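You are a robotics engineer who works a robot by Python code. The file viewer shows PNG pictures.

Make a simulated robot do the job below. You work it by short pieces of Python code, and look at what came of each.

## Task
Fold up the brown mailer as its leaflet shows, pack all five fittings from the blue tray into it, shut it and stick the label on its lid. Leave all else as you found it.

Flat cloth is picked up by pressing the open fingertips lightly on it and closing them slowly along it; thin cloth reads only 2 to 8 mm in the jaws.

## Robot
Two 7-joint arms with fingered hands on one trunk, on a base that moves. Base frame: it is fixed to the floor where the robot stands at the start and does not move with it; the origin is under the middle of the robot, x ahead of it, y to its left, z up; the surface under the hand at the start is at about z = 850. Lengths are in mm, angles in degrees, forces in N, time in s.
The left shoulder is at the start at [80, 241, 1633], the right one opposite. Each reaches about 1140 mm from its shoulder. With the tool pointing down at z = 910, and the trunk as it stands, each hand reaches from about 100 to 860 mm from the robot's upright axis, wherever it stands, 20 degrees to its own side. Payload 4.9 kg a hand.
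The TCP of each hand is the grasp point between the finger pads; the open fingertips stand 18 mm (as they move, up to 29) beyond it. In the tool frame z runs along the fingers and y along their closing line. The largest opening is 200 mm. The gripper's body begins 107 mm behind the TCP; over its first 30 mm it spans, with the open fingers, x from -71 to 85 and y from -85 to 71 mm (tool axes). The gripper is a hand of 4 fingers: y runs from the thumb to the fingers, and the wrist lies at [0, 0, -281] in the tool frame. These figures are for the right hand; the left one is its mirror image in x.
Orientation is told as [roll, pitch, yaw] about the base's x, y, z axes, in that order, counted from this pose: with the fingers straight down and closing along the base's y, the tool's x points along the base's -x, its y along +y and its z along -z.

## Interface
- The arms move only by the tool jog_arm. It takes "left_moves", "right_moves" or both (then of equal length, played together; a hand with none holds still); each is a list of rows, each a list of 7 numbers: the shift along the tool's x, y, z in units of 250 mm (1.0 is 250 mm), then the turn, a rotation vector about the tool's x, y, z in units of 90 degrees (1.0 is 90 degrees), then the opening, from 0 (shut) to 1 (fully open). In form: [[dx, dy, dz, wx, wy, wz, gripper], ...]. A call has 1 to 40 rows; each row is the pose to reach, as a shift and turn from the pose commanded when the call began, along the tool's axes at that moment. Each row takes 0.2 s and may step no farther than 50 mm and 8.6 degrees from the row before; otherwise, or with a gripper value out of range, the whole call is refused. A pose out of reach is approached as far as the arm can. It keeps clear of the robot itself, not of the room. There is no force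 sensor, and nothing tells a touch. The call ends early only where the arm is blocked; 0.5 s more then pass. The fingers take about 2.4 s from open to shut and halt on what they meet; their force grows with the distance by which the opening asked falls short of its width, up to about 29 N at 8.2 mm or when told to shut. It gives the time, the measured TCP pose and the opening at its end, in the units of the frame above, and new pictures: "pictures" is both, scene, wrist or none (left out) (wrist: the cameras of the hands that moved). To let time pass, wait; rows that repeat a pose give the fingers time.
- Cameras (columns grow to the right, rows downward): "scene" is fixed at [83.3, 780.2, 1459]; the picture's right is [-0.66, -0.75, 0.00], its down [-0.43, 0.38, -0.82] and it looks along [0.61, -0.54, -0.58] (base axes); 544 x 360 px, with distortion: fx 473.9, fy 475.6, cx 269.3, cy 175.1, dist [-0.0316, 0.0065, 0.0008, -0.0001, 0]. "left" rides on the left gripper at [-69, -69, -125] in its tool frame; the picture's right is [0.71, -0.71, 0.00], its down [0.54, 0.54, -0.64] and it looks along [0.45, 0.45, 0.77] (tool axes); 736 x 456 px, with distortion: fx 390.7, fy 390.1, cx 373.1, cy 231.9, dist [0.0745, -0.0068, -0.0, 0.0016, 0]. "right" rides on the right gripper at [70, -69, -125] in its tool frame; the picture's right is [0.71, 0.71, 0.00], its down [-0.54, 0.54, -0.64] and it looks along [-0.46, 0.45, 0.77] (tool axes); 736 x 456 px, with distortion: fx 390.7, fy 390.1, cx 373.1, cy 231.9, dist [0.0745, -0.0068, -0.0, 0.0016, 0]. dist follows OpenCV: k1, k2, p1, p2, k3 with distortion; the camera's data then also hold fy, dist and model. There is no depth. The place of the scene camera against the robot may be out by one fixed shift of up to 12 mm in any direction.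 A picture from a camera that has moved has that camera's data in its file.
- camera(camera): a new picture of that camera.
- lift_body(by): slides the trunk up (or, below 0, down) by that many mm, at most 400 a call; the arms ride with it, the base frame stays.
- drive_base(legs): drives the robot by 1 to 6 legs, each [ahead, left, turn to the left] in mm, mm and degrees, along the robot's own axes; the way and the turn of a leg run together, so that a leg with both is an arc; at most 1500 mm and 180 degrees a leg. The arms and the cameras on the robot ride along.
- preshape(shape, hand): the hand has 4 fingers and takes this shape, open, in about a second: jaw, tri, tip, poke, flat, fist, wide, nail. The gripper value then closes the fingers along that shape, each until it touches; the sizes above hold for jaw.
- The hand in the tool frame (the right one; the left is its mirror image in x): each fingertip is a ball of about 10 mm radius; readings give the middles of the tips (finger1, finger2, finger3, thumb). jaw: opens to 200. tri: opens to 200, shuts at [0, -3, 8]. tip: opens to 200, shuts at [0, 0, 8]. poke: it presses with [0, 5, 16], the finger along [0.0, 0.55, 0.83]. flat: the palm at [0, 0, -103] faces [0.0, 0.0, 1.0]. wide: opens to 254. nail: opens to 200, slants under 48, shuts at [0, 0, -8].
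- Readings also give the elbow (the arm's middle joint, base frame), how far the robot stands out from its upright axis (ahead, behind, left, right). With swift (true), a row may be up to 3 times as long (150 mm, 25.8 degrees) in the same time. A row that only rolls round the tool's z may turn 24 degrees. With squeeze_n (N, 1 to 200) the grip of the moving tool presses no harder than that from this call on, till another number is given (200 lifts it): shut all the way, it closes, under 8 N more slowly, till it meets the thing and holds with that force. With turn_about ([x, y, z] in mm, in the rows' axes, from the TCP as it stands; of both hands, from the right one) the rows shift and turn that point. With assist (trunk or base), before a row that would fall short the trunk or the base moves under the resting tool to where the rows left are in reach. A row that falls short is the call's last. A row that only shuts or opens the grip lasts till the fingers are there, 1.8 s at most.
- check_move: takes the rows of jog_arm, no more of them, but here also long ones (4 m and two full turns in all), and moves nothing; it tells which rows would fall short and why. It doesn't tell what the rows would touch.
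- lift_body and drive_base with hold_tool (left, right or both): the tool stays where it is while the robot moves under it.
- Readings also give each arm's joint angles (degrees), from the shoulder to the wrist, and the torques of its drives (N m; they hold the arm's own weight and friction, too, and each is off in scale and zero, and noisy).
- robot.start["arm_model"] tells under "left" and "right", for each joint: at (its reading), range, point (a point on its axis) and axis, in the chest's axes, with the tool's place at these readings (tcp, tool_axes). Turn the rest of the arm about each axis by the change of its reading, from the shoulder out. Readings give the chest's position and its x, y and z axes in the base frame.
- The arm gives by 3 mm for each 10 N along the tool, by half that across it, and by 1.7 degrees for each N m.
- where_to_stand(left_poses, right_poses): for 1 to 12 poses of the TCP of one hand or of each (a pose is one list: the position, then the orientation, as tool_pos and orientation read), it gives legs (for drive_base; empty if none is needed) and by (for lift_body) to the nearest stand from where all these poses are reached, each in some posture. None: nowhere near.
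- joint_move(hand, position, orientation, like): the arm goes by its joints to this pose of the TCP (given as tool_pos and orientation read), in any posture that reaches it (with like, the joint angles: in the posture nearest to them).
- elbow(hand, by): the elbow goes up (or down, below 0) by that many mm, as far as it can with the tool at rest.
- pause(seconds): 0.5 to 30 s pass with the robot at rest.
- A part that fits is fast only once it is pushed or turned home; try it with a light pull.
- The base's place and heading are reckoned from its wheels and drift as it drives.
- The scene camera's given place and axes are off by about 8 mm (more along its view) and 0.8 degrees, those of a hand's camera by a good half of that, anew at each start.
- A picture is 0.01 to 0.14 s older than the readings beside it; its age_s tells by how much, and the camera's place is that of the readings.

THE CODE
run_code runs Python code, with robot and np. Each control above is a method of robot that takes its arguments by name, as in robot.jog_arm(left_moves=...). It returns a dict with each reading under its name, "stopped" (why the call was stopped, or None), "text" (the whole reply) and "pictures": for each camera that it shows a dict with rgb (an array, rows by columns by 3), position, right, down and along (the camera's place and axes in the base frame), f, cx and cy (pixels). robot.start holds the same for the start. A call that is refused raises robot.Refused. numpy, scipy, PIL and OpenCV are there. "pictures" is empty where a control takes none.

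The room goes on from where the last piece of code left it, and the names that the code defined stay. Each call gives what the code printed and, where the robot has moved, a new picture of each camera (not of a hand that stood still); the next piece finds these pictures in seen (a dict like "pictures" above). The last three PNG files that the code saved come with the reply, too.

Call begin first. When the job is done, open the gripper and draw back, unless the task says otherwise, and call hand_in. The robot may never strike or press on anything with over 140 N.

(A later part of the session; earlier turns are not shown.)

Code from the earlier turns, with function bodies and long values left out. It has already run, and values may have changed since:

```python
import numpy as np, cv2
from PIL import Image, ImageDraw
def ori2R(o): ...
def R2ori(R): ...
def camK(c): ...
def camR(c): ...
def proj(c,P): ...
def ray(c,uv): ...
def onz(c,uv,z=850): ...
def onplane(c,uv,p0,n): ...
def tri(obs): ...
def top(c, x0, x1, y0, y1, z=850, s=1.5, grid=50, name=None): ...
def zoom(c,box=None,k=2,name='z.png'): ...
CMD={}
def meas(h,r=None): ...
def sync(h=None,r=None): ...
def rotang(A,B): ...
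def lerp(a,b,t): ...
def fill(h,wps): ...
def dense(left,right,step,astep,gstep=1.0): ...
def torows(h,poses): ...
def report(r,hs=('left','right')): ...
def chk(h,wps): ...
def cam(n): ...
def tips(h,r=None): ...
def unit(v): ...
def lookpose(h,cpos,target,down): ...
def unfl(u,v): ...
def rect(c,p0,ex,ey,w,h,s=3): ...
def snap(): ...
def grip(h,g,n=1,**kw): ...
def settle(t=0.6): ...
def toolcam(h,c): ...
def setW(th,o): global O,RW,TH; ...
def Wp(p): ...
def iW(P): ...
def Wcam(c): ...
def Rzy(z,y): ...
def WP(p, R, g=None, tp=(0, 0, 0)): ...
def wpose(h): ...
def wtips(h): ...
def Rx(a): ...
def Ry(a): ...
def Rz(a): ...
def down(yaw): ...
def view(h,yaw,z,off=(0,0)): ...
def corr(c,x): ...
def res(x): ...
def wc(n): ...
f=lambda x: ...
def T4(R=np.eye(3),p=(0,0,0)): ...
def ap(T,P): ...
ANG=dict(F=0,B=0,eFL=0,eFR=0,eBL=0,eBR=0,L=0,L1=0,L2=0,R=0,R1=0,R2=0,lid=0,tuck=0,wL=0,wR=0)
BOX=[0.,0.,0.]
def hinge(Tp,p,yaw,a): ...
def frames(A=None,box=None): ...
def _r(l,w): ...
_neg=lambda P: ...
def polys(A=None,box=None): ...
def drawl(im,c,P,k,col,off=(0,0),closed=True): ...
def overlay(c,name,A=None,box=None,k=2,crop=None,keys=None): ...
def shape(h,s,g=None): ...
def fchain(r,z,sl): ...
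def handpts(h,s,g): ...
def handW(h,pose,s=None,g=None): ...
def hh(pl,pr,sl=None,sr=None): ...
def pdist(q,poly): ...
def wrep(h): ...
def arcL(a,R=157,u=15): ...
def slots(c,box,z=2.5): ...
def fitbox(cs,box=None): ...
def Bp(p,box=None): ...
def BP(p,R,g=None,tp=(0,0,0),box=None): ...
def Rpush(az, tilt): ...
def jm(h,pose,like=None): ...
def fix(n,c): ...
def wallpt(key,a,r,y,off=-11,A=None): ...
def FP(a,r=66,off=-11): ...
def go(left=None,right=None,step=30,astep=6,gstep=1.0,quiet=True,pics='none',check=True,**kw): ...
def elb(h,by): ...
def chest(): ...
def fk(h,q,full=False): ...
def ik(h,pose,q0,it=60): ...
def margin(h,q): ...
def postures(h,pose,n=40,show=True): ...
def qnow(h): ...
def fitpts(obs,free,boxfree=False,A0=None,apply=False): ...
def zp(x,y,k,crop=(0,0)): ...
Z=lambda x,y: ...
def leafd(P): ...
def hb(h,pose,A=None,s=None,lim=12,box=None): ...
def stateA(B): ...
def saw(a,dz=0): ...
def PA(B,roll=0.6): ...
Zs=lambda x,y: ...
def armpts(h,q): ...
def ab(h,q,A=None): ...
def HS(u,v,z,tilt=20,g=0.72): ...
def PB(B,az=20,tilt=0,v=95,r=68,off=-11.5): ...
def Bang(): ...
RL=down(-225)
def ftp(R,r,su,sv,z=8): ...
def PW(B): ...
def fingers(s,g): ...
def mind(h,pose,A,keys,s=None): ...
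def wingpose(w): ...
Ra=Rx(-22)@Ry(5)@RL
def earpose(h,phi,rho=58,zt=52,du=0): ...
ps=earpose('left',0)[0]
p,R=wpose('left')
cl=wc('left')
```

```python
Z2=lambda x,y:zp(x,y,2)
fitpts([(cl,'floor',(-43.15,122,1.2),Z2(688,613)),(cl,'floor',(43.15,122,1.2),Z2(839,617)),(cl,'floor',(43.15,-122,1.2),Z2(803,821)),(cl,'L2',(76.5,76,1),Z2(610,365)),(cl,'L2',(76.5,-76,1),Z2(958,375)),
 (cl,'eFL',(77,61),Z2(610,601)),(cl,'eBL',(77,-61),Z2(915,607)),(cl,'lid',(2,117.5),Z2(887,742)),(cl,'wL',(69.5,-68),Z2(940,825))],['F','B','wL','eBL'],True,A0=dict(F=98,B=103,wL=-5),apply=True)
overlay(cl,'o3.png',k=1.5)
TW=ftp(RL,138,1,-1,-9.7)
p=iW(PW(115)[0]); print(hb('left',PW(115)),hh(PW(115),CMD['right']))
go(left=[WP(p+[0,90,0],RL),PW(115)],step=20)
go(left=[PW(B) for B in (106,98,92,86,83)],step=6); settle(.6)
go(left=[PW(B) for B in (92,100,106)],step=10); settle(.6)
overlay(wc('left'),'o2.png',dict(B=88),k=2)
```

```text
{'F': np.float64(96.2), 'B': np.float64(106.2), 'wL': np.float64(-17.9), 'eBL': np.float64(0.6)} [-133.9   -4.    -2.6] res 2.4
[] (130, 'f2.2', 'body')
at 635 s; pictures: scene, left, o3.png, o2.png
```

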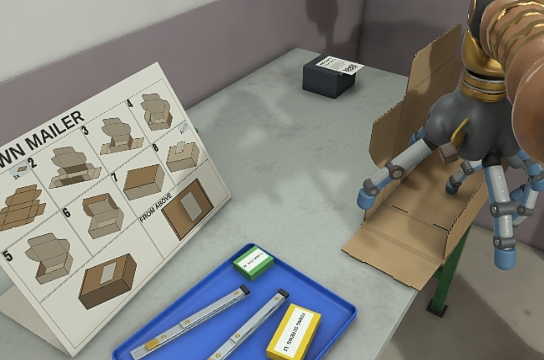

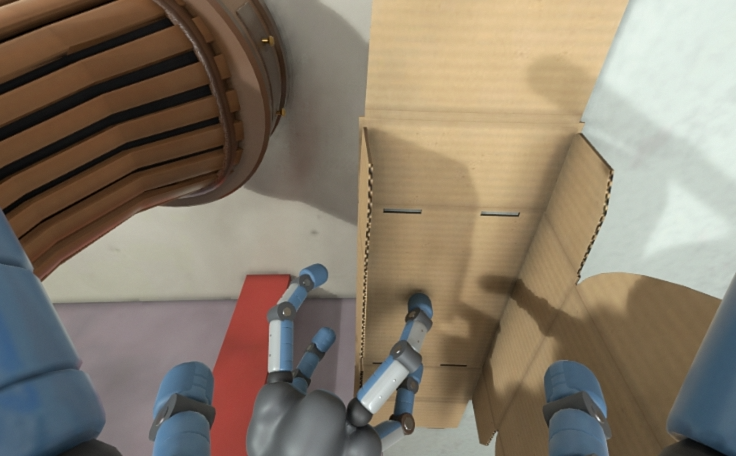

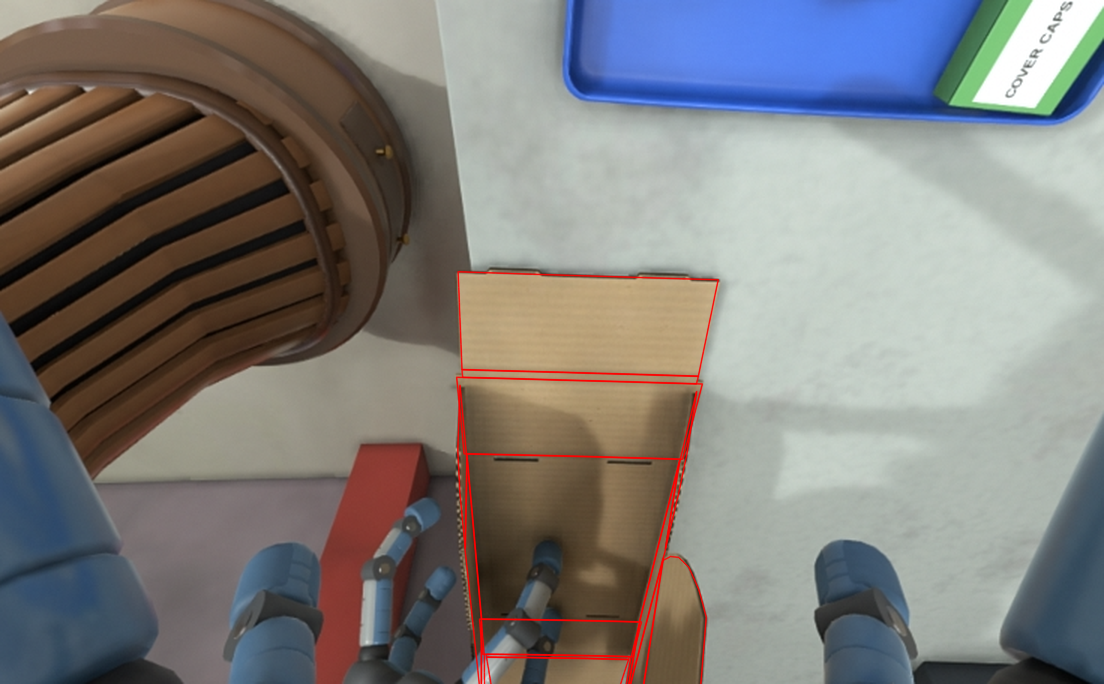

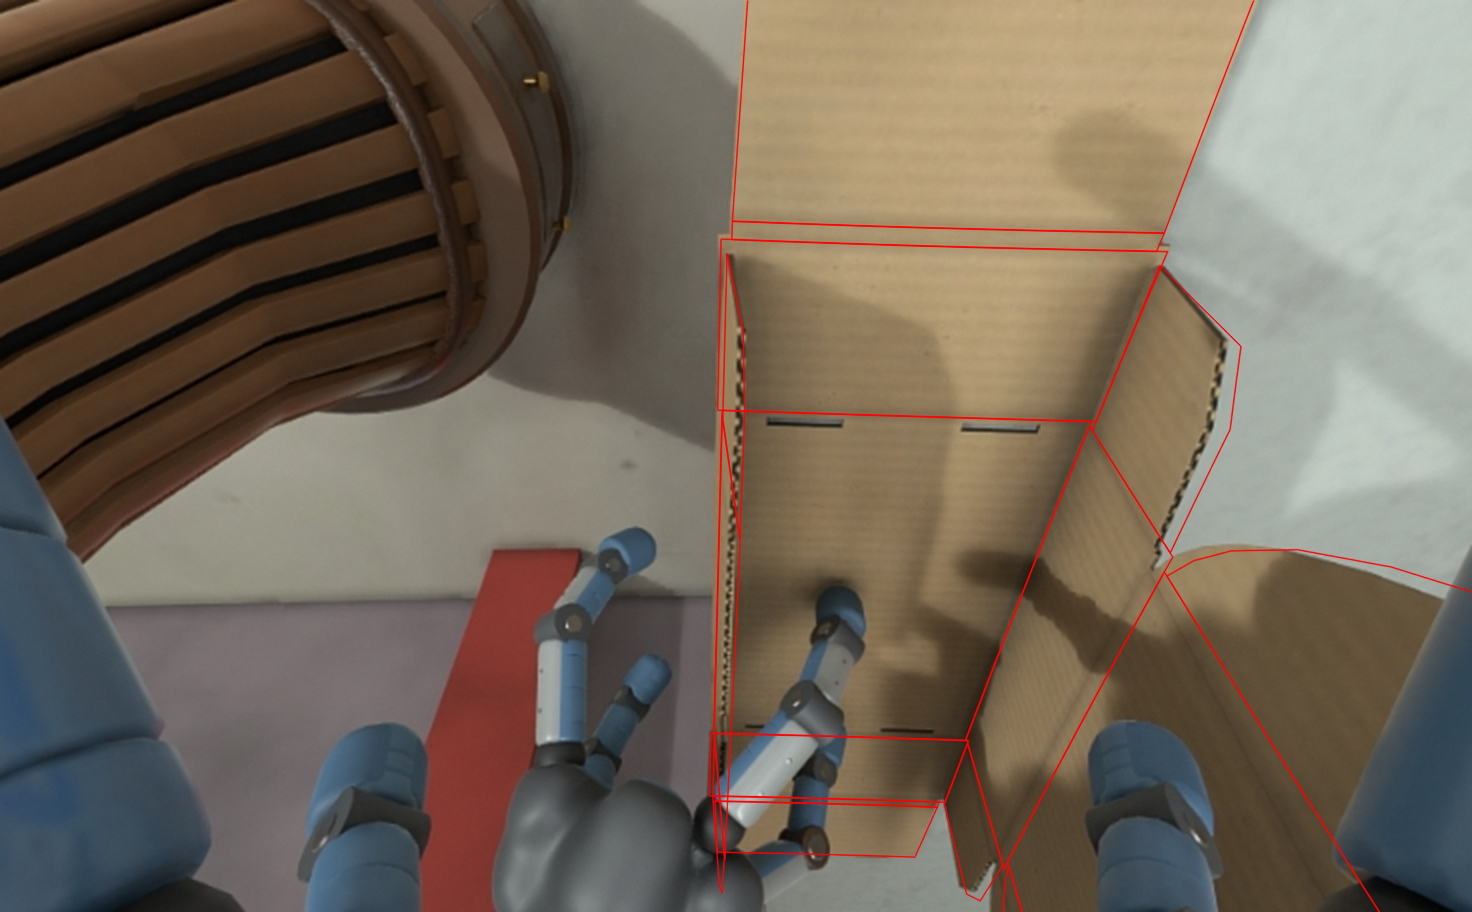

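```python
ANG.update(B=92,lid=-12,wL=-2,F=95,eBL=0)
go(left=[WP([-170,330,170],RL),WP([-135,380,170],RL)],right=[HS(-15,-55,30),HS(-40,-55,125)],step=20)
go(right=[BP([0,-40,135],down(0),0.05)],step=20); settle(1)
print(hb('right',BP([0,-40,22],down(0),0.05)),hb('right',BP([0,-40,22],down(0),0.2)))
go(right=[BP([1,-40,60],down(0))],step=15); go(right=[BP([1,-40,26],down(0))],step=6); settle(.5); wrep('right')
overlay(wc('left'),'o2.png',k=2)
```

```text
['floor:f1.2 1', 'floor:f2.2 1', 'floor:f3.2 1', 'floor:f4.2 1', 'F:f1.0 6', 'B:f3.0 10', 'lid:f3.0 10', 'table:f1.2 4'] ['floor:f1.2 1', 'floor:f2.2 1', 'floor:f3.2 1', 'floor:f4.2 1', 'F:f1.0 -6', 'B:f3.0 -3', 'lid:f3.0 -1', 'table:f1.2 4']
right meas [-135.   -45.1   24.6] cmd [-134.7  -44.    26. ] 0.1deg w 9.4 tips [[-148.9, -43.7, 16.5], [-134.5, -30.6, 17.0], [-120.0, -45.7, 16.3], [-136.3, -60.6, 16.7]]
at 645 s; pictures: scene, right, left, o2.png
```

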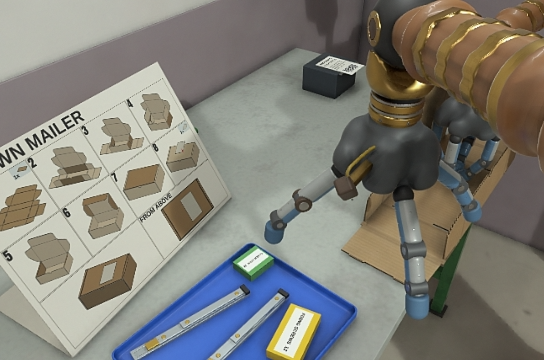

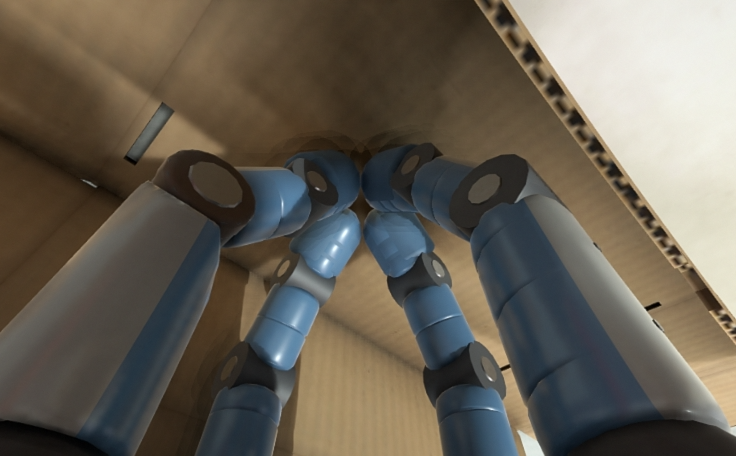

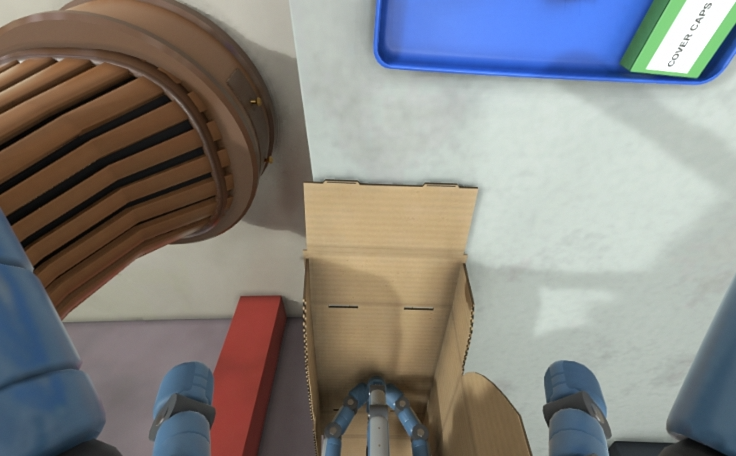

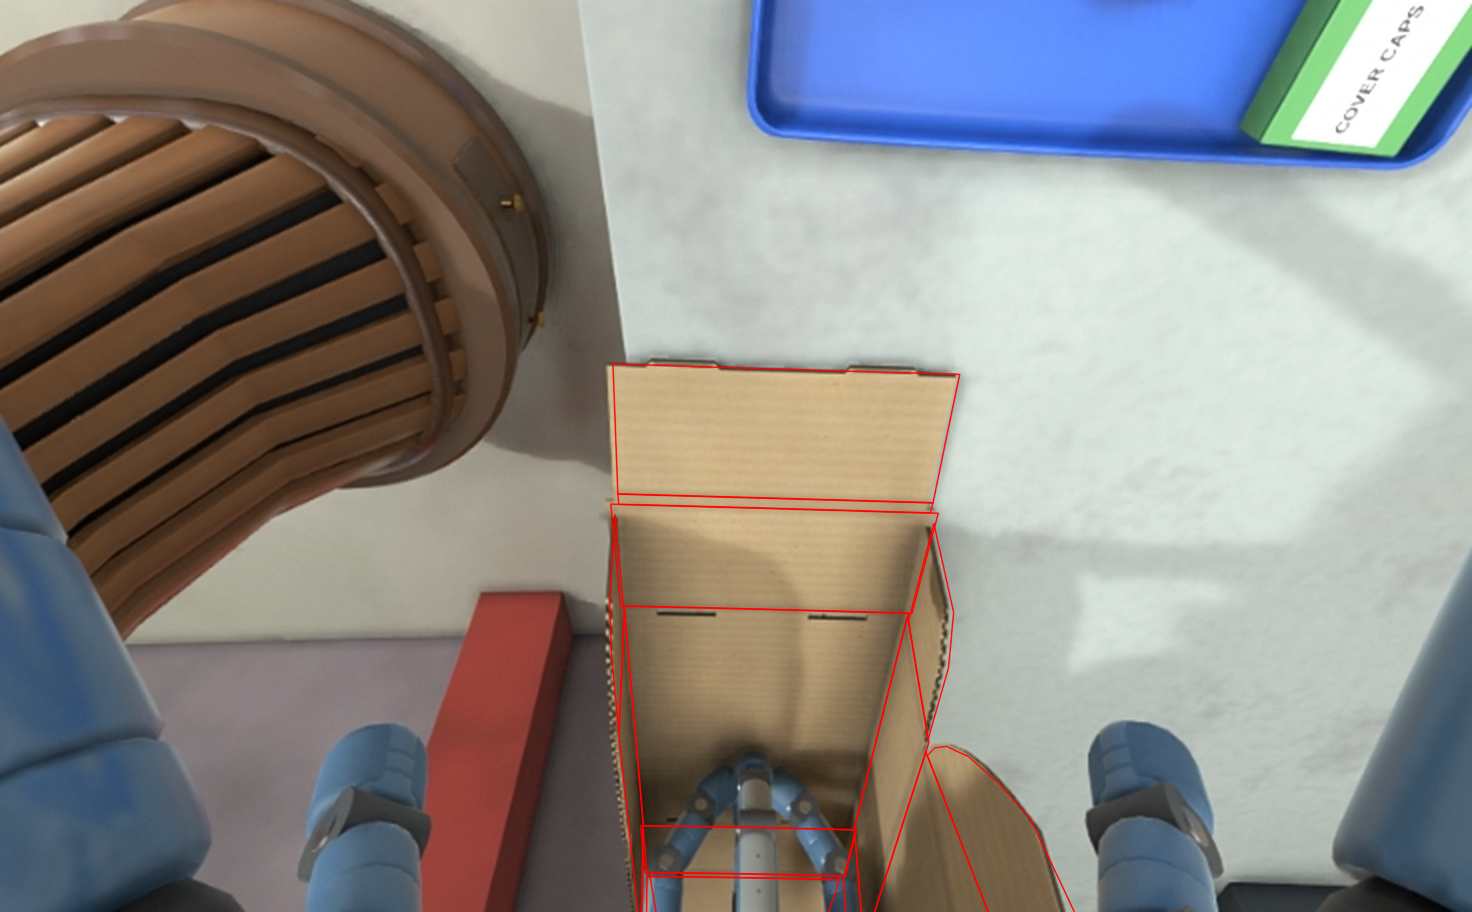

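```python
BOX[0]-=1
go(right=[(None,None,0.25)],left=[BP([0,290,150],RL)],gstep=0.04); settle(1)
go(right=[BP([1.5,-40,17],down(0))],step=3); settle(.6); wrep('right')
cl=wc('left'); overlay(cl,'o2.png',dict(F=89,B=89),k=2)
```

```text
right meas [-136.4  -45.2   21.8] cmd [-135.2  -44.    17. ] 0.3deg w 50.6 tips [[-169.8, -43.1, 14.3], [-134.5, -11.5, 13.9], [-102.3, -46.8, 14.0], [-138.9, -80.3, 14.1]]
at 649 s; pictures: scene, right, left, o2.png
```

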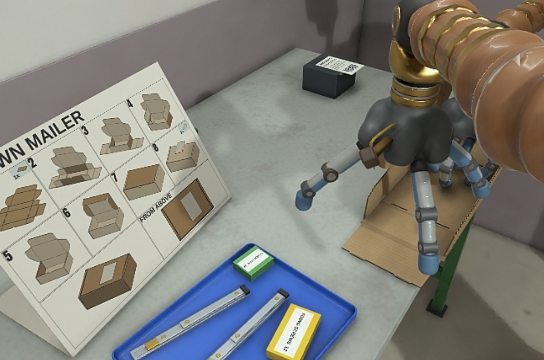

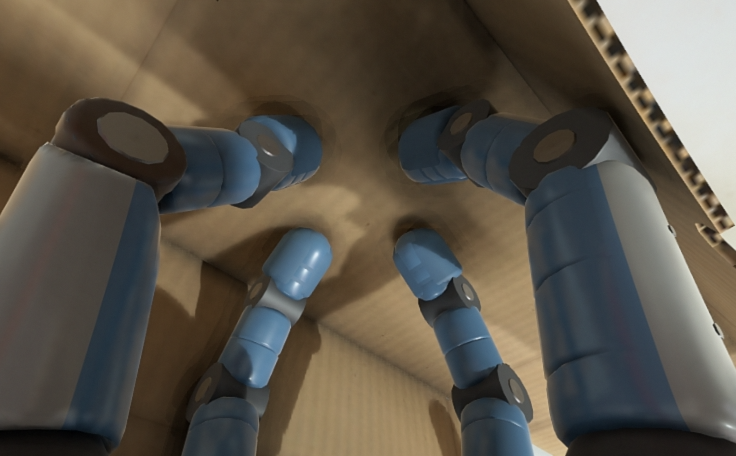

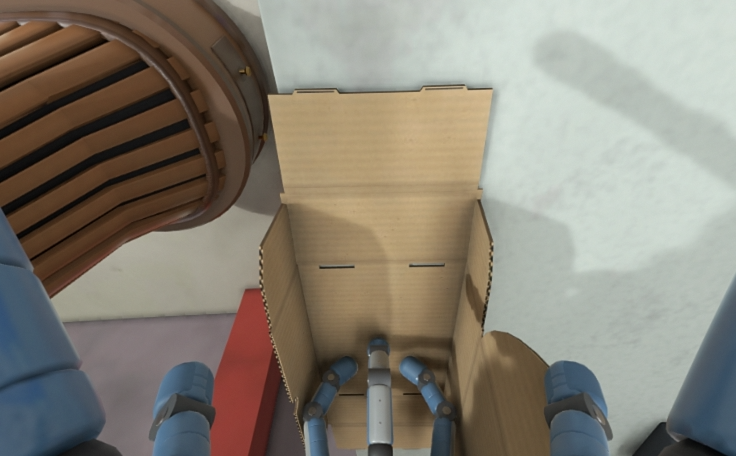

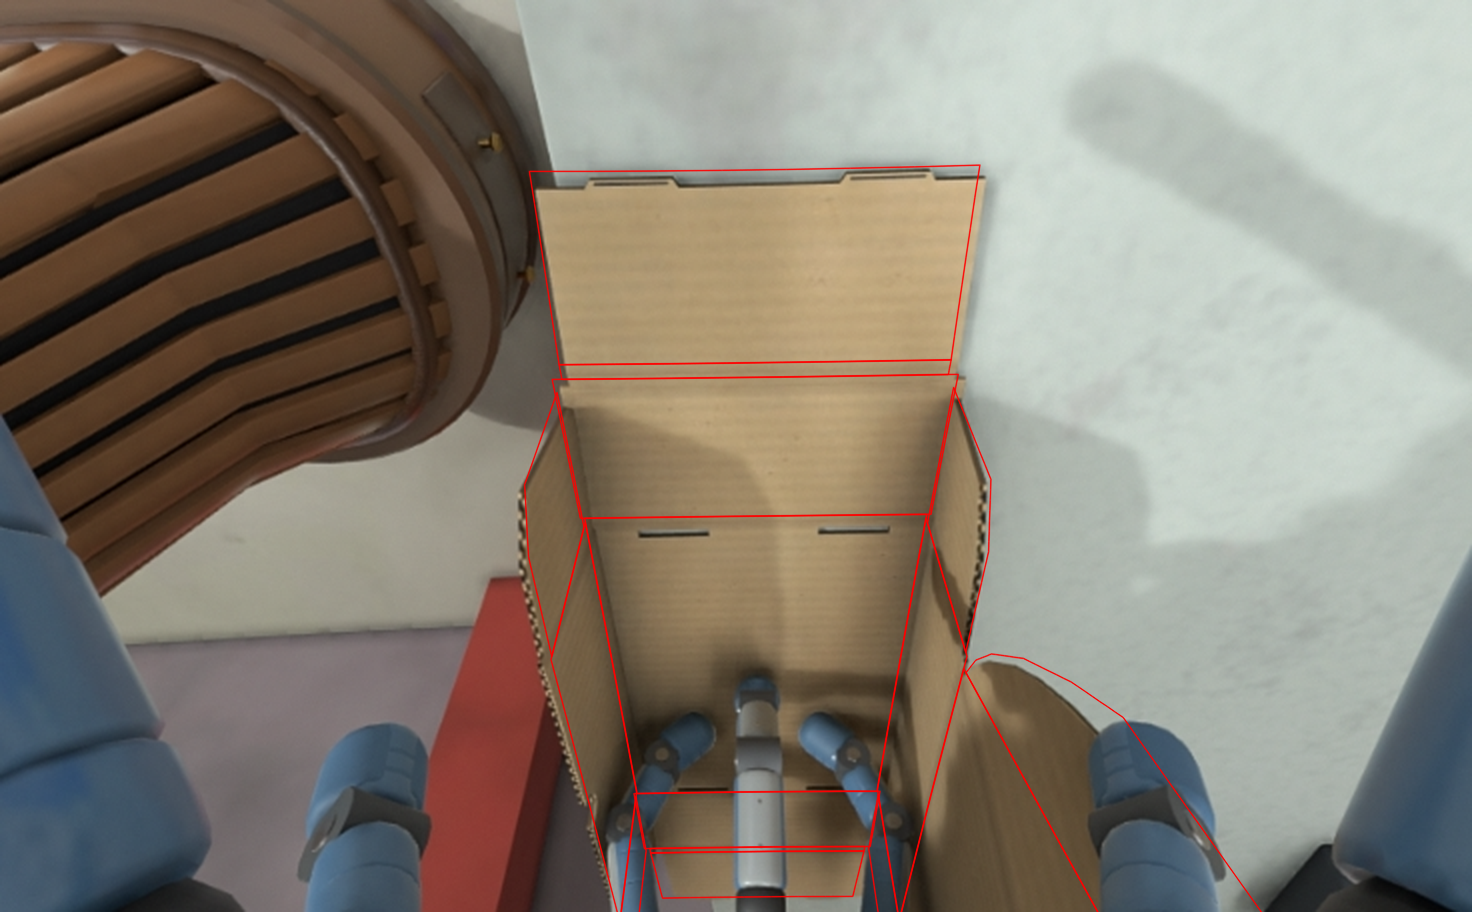

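```python
BOX[:]=fitbox([cl]); ANG.update(F=87,B=90,lid=-10)
go(right=[BP([3,-40,17],down(0))],step=2)
shape('left','jaw')
def ear1(h,key,phi,rho=62,z=36,yaw=25,tilt=4):
    sd=1 if h=='left' else -1; ysign=1 if key in('eFL','eBR') else -1
    p=ap(frames({key:phi})[key],[rho,ysign*(z-1.5),-12])
    if h=='left': R=Rz(BOX[2]+yaw)@Rx(tilt)@down(-180); tp=(0,110,8)
    else: R=Rz(BOX[2]-yaw)@Rx(-tilt)@down(0); tp=(0,110,8)
    return WP(p,R,1.0,tp)
for key,A0 in (('eFL',{}),('eBL',dict(eFL=95))):
    for phi in (-15,0,30,60,90,115,132):
        ps=ear1('left',key,phi); A=dict(A0); A[key]=max(phi,0); print(key,phi,(iW(ps[0])-Bp([0,0,0])).round(),hb('left',ps,A,lim=10),hh(ps,CMD['right'])[0])
```

```text
box [-130.    -7.3   -2.1] 2 0.9
!! err right [-3.36  1.88  6.2 ] 0.6
eFL -15 [-146.  287.   50.] [] 164
eFL 0 [-130.  291.   51.] ['eFL:f2.1 -2'] 160
eFL 30 [-98. 288.  53.] ['eFL:f2.1 -3'] 142
eFL 60 [-72. 269.  54.] ['eFL:f2.1 -3'] 116
eFL 90 [-58. 239.  55.] ['eFL:f2.1 -2'] 84
eFL 115 [-60. 211.  55.] ['eFL:f2.1 0'] 58
eFL 132 [-68. 194.  54.] ['eFL:f2.1 0'] 45
eBL -15 [ 73. 279.  52.] ['TRAY:f4.2 -3'] 161
eBL 0 [ 57. 285.  52.] ['eBL:f2.1 0', 'TRAY:f4.2 -3'] 157
eBL 30 [ 25. 283.  52.] ['eBL:f2.1 0', 'TRAY:f4.2 0'] 140
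eBL 60 [ -3. 266.  52.] ['eBL:f2.1 -1'] 115
eBL 90 [-19. 237.  52.] ['eBL:f2.1 -2'] 83
eBL 115 [-19. 210.  52.] ['eBL:f2.1 -2'] 56
eBL 132 [-12. 192.  52.] ['eBL:f2.1 -2'] 42
at 652 s; pictures: scene, right, left
```

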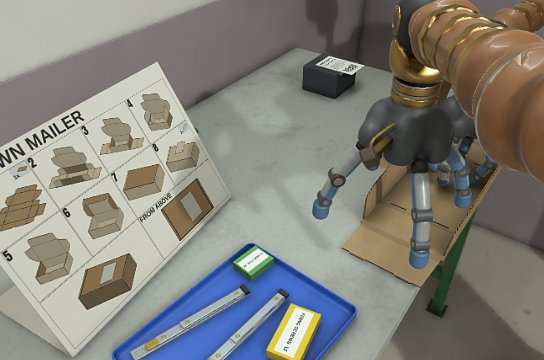

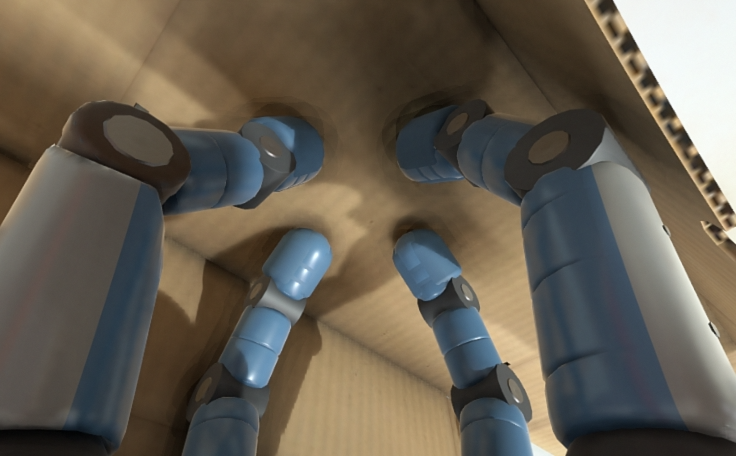

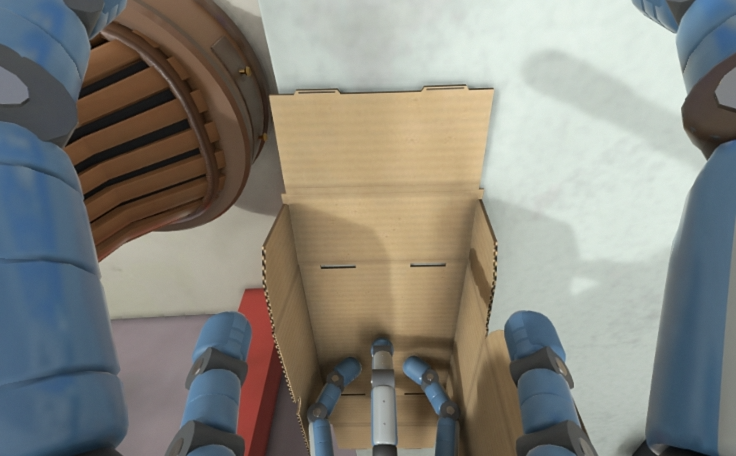

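```python
BOX[:]=[-131.5,-6.5,-2.3]
E=lambda key,phi,**k: ear1('left',key,phi,z=38,tilt=0,**k)
ps=E('eFL',-15); p=iW(ps[0])
go(left=[WP([p[0],p[1]+10,140],RW.T@ps[1]),ps],step=20)
go(left=[E('eFL',a) for a in range(-5,61,8)],step=6); settle(.5)
overlay(wc('left'),'o2.png',dict(eFL=59),k=2)
```

```text
at 661 s; pictures: scene, left, o2.png
```

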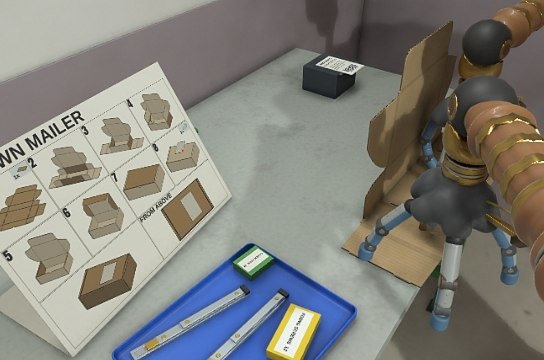

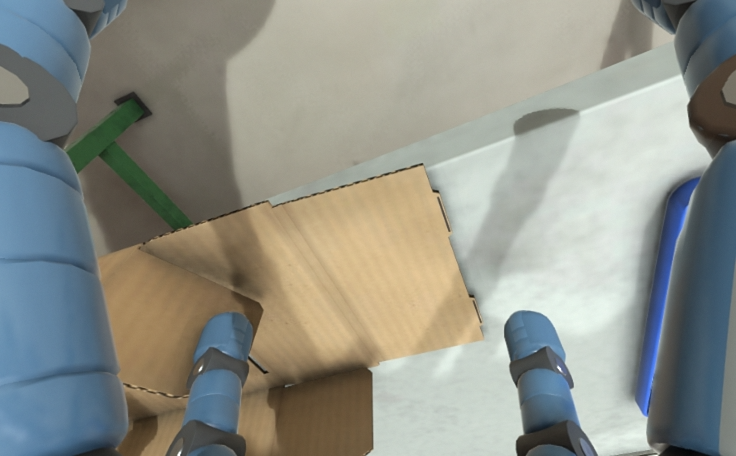

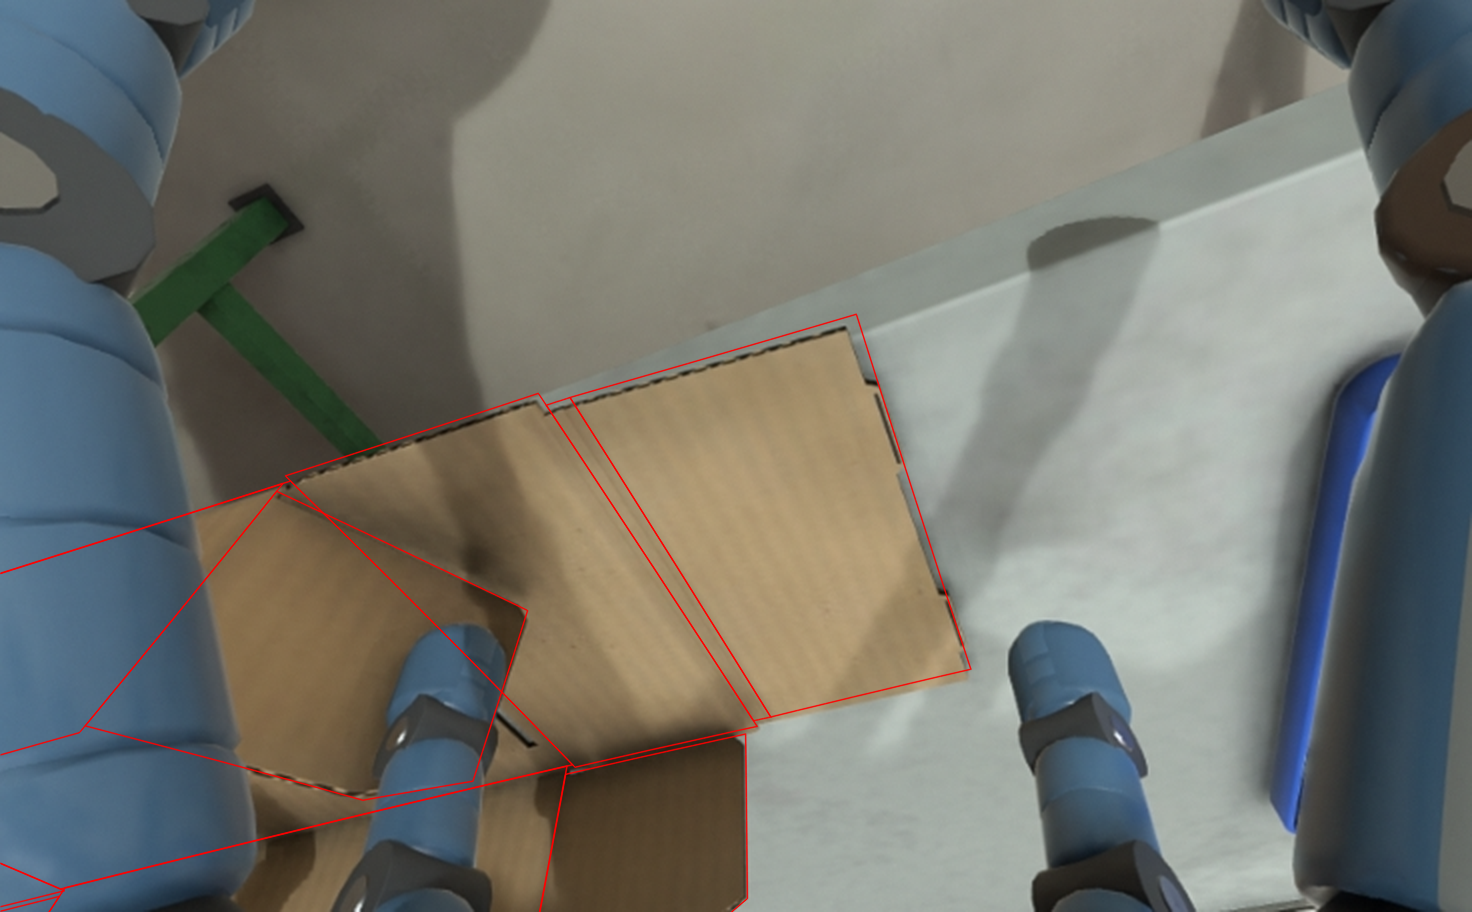

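```python
BOX[:]=[-130.5,-7,-2.5]
go(left=[E('eFL',a) for a in list(range(66,125,8))+[128]],step=6); settle(.7)
a=overlay(wc('left'),None,dict(eFL=128),k=1.3)
go(left=[E('eFL',a) for a in range(120,55,-10)],step=10); settle(.7)
b=overlay(wc('left'),None,dict(eFL=92),k=1.3)
Image.fromarray(np.hstack([a,b])).save('o2.png')
```

```text
at 670 s; pictures: scene, left, o2.png
```

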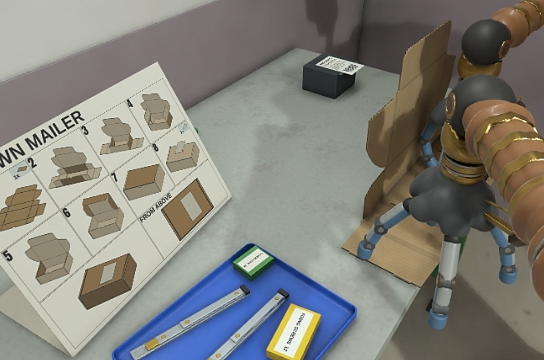

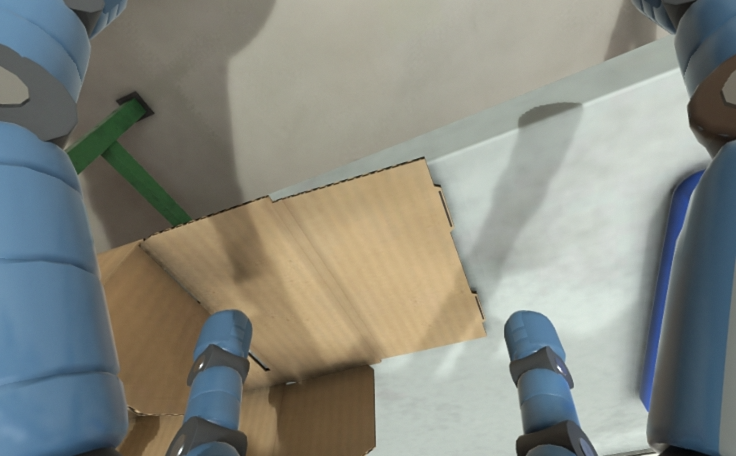

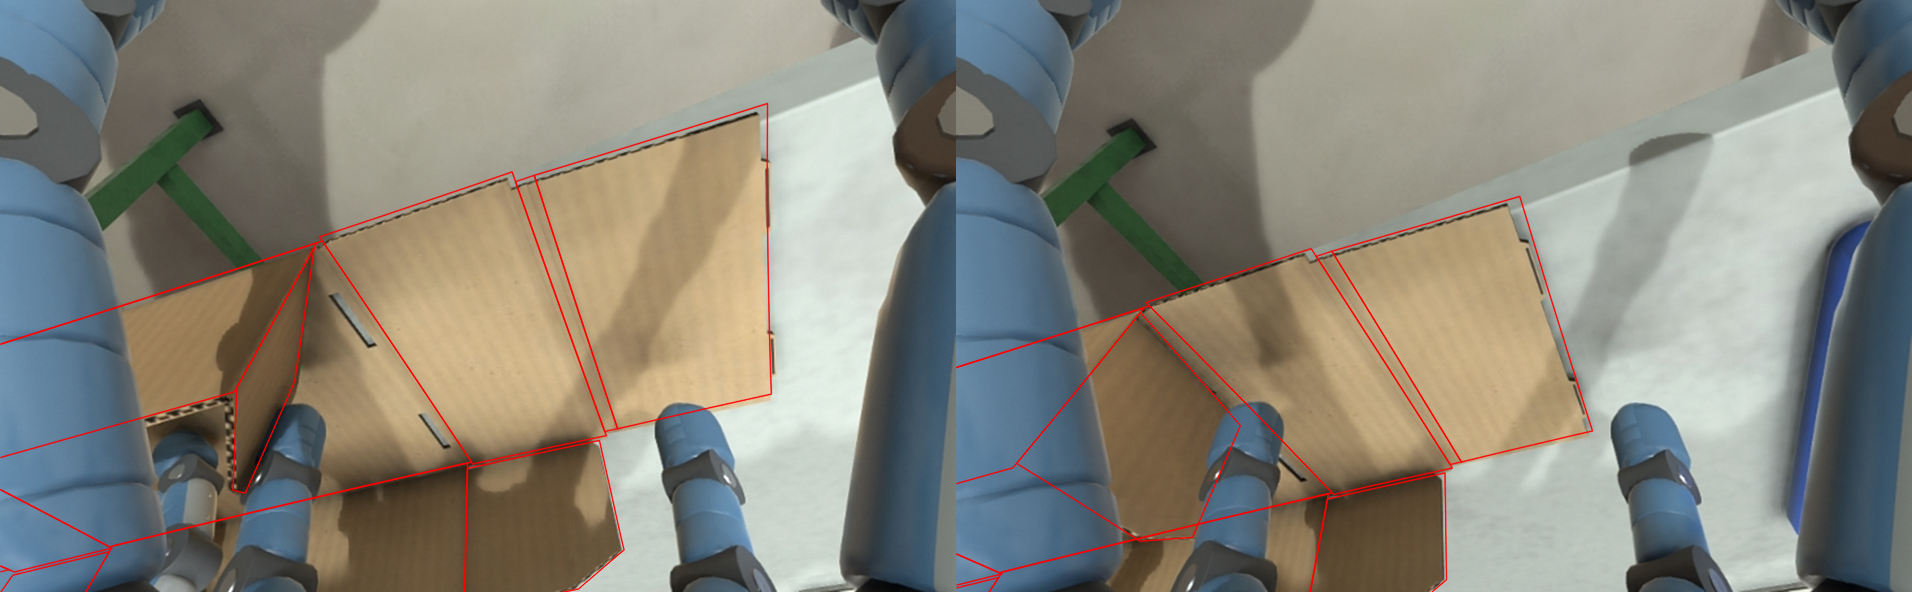

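```python
BOX[:]=[-130,-8.5,-2.6]
go(left=[E('eFL',a) for a in (80,95,110,120,127,132)],step=8); settle(.5)
go(left=[E('eFL',a) for a in range(120,55,-15)],step=12)
ANG['eFL']=94
ps=E('eBL',-15); p=iW(ps[0]); p0,R=wpose('left')
way=[WP(p0+[0,55,40],R),WP(p+[0,45,40],R),WP(p+[0,10,10],R),ps]
for w in way: print(hb('left',w))
go(left=way,step=20)
go(left=[E('eBL',a) for a in range(-5,61,8)],step=6); settle(.5)
overlay(wc('left'),'o2.png',dict(eBL=59),k=2)
```

```text
[]
[]
['TRAY:f4.2 -7']
['TRAY:f4.2 -7']
at 685 s; pictures: scene, left, o2.png
```

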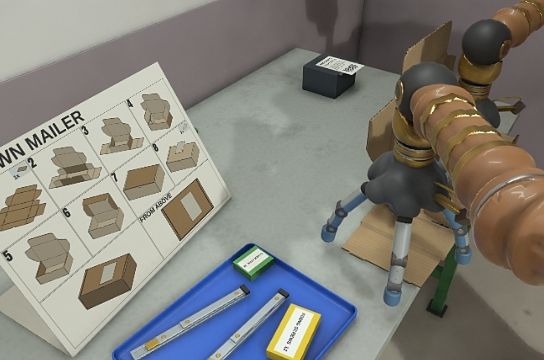

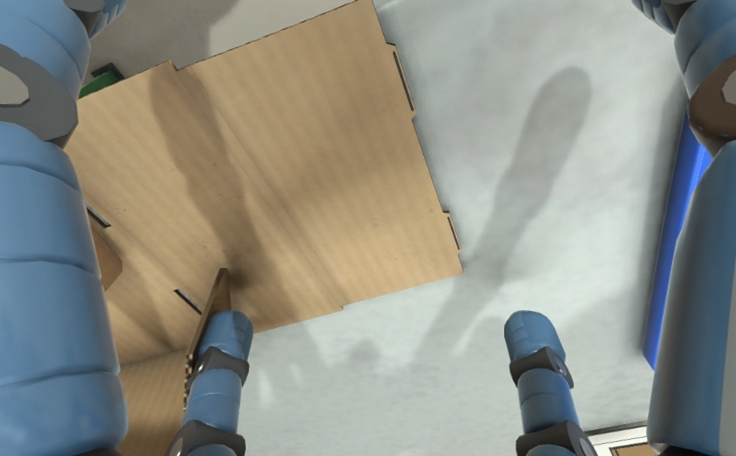

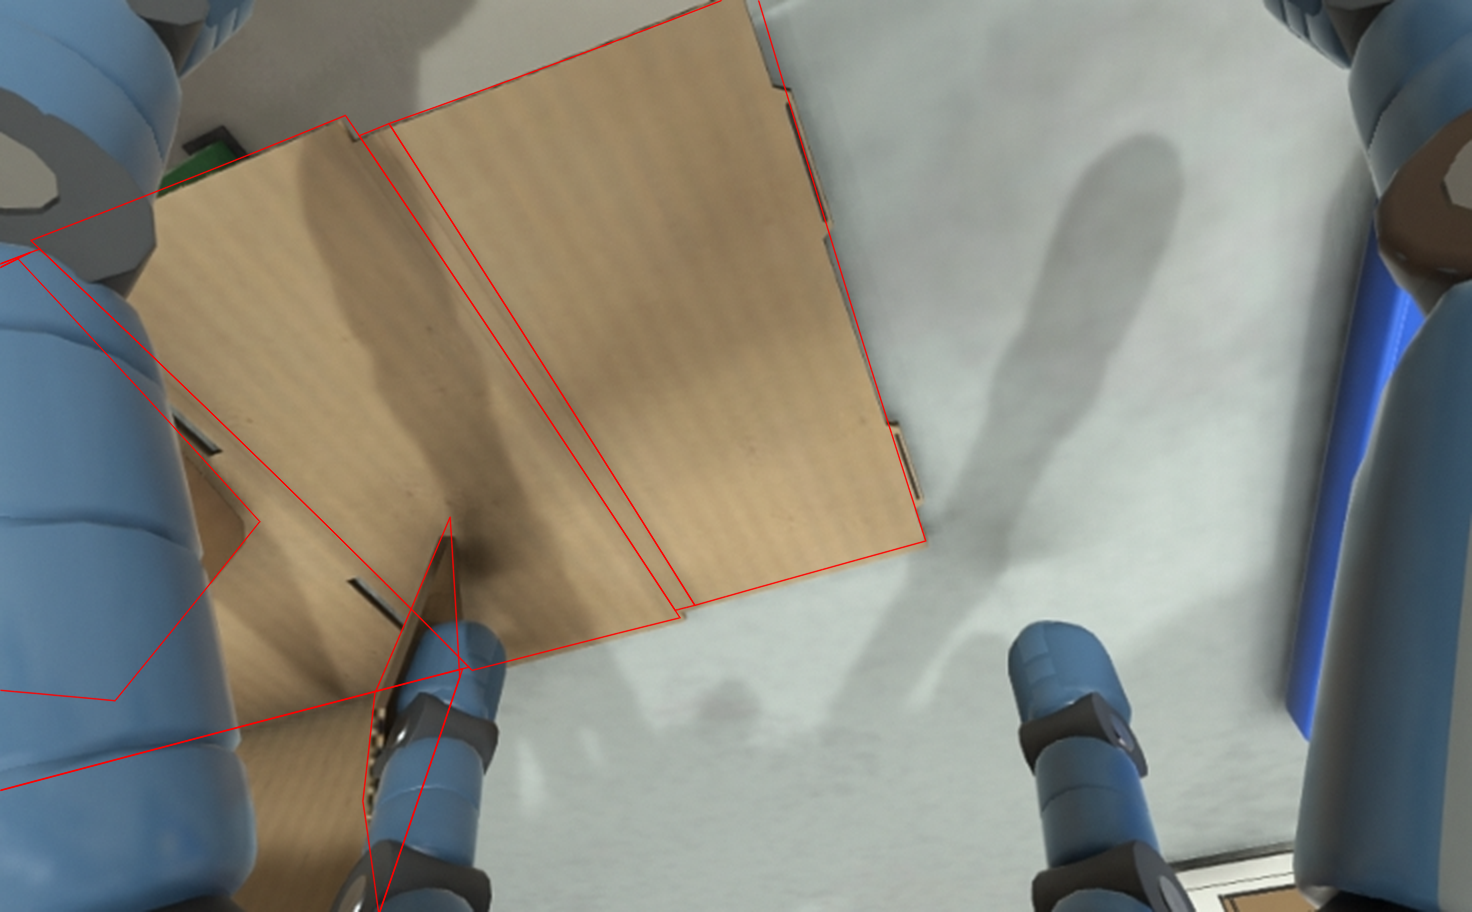

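```python
go(left=[E('eBL',a) for a in list(range(66,125,8))+[128,131]],step=6); settle(.7)
a=overlay(wc('left'),'o3.png',dict(eBL=131),k=1.3)
go(left=[E('eBL',a) for a in range(120,55,-10)],step=10)
ANG['eBL']=94
p0,R=wpose('left'); go(left=[WP(p0+[0,10,90],R),BP([0,230,150],RL)],step=20); settle(.5)
cl=wc('left'); overlay(cl,'o2.png',k=2)
```

```text
at 697 s; pictures: scene, left, o3.png, o2.png
```

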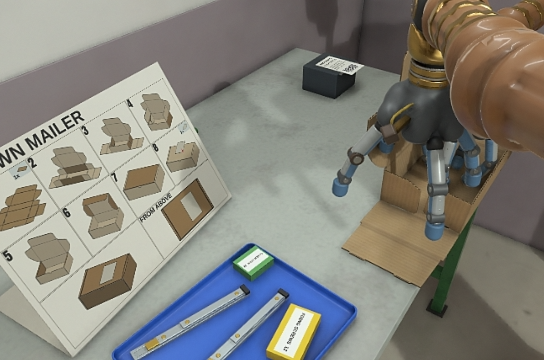

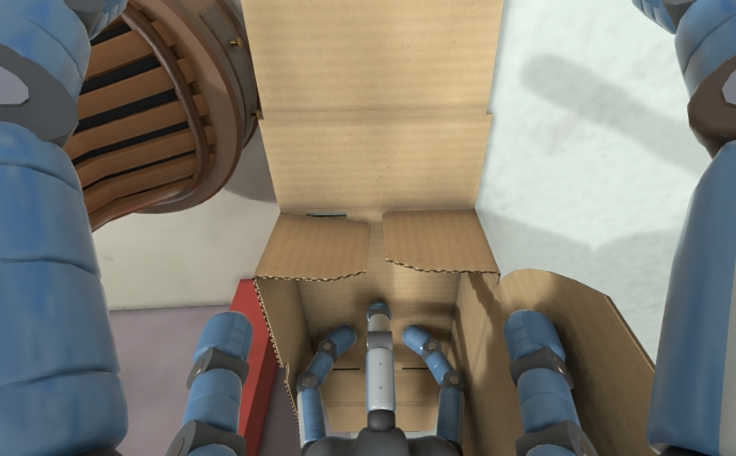

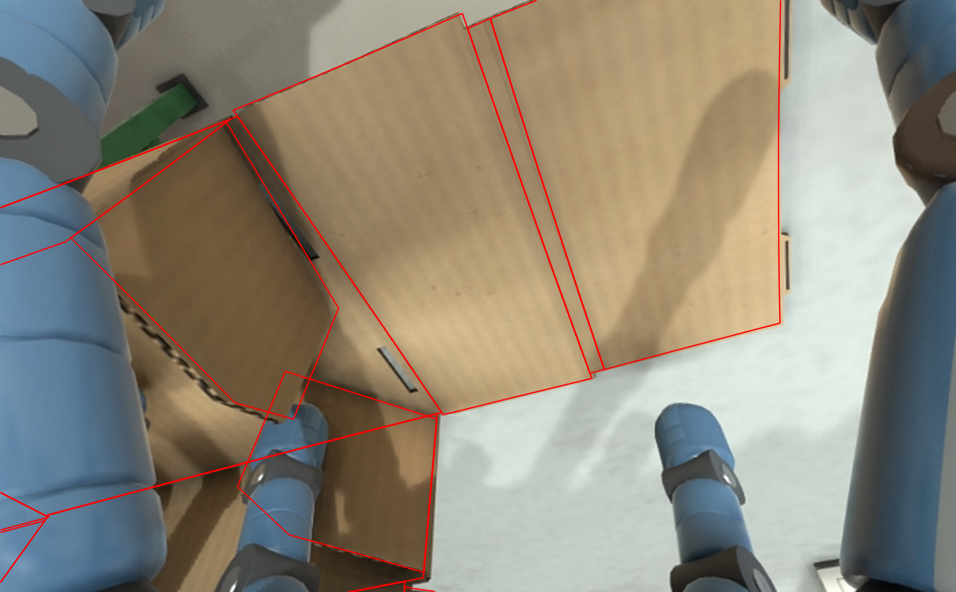

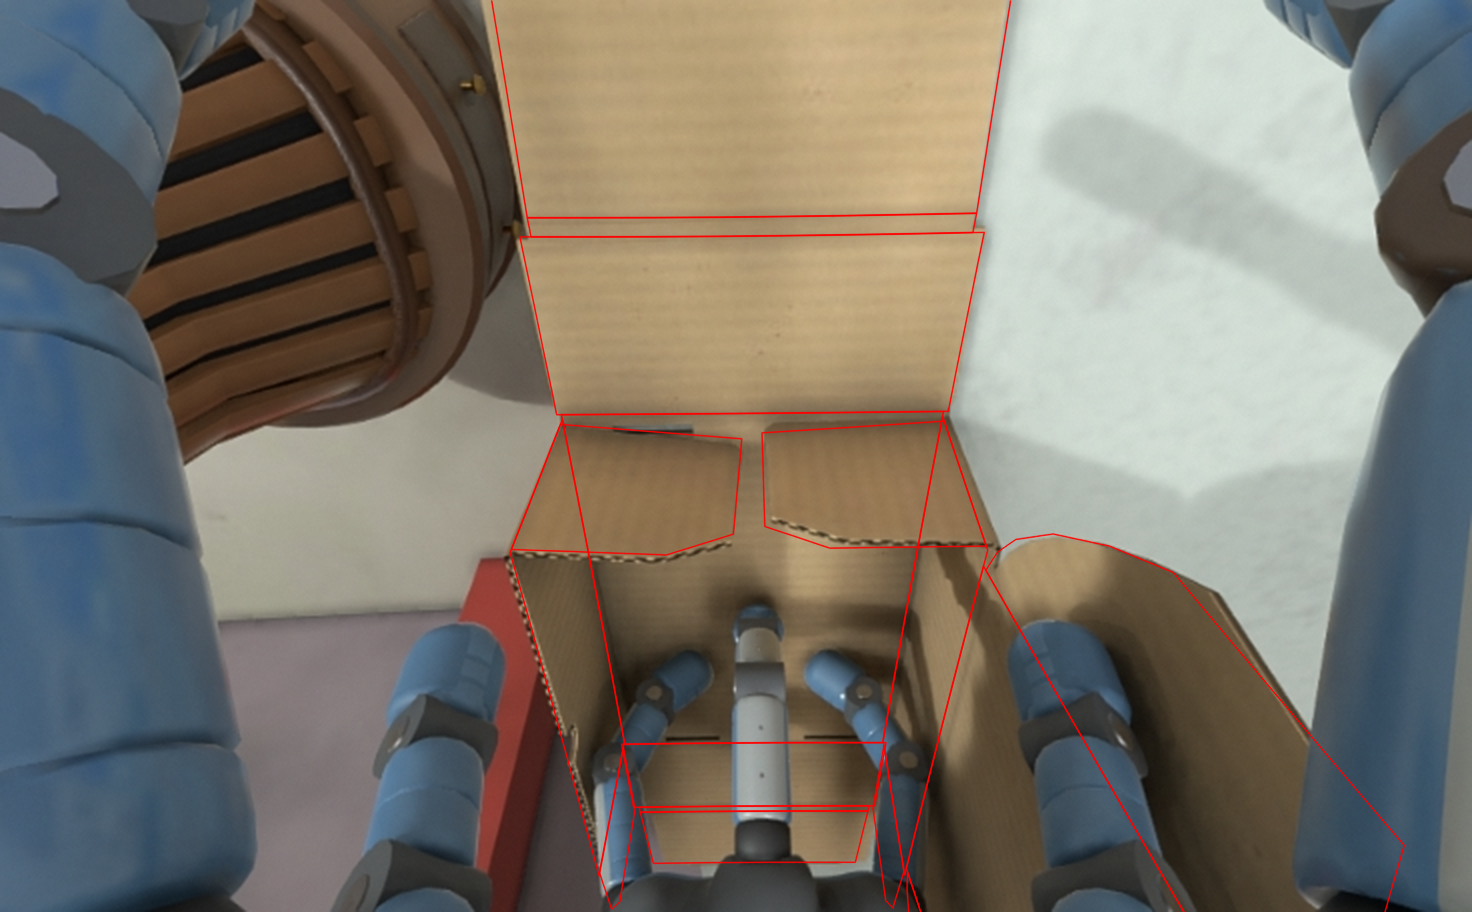

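```python
ps=E('eBL',60); p0=iW(ps[0])
go(left=[WP(p0+[0,10,90],RW.T@ps[1]),ps],step=20)
go(left=[E('eBL',a) for a in (80,95,110,120,128,135)],step=8); settle(.5)
go(left=[E('eBL',a) for a in range(120,55,-15)],step=12)
go(left=[WP(p0+[0,10,90],RW.T@ps[1]),BP([-10,260,160],down(-180),0.05)],step=20)
go(right=[BP([2,-40,27],down(0))],step=4); go(right=[(None,None,0.05)],gstep=0.05); settle(.6)
go(right=[BP([0,-40,130],down(0))],step=15)
go(right=[BP([-20,-300,150],down(0),1.0)],step=25)
go(left=[BP([0,30,135],down(-180),0.05)],step=25,quiet=False); settle(.6)
cr=wc('right'); overlay(cr,'o2.png',k=2)
```

```text
left pos [431.8   7.8 987.5] ori [  -0.1    0.  -170.2] w 9.3 err [1.6 0.1 2.5] 0.2deg q [ 30  71 -95 106  70 -91 -16]
at 724 s; pictures: scene, right, left, o2.png
```

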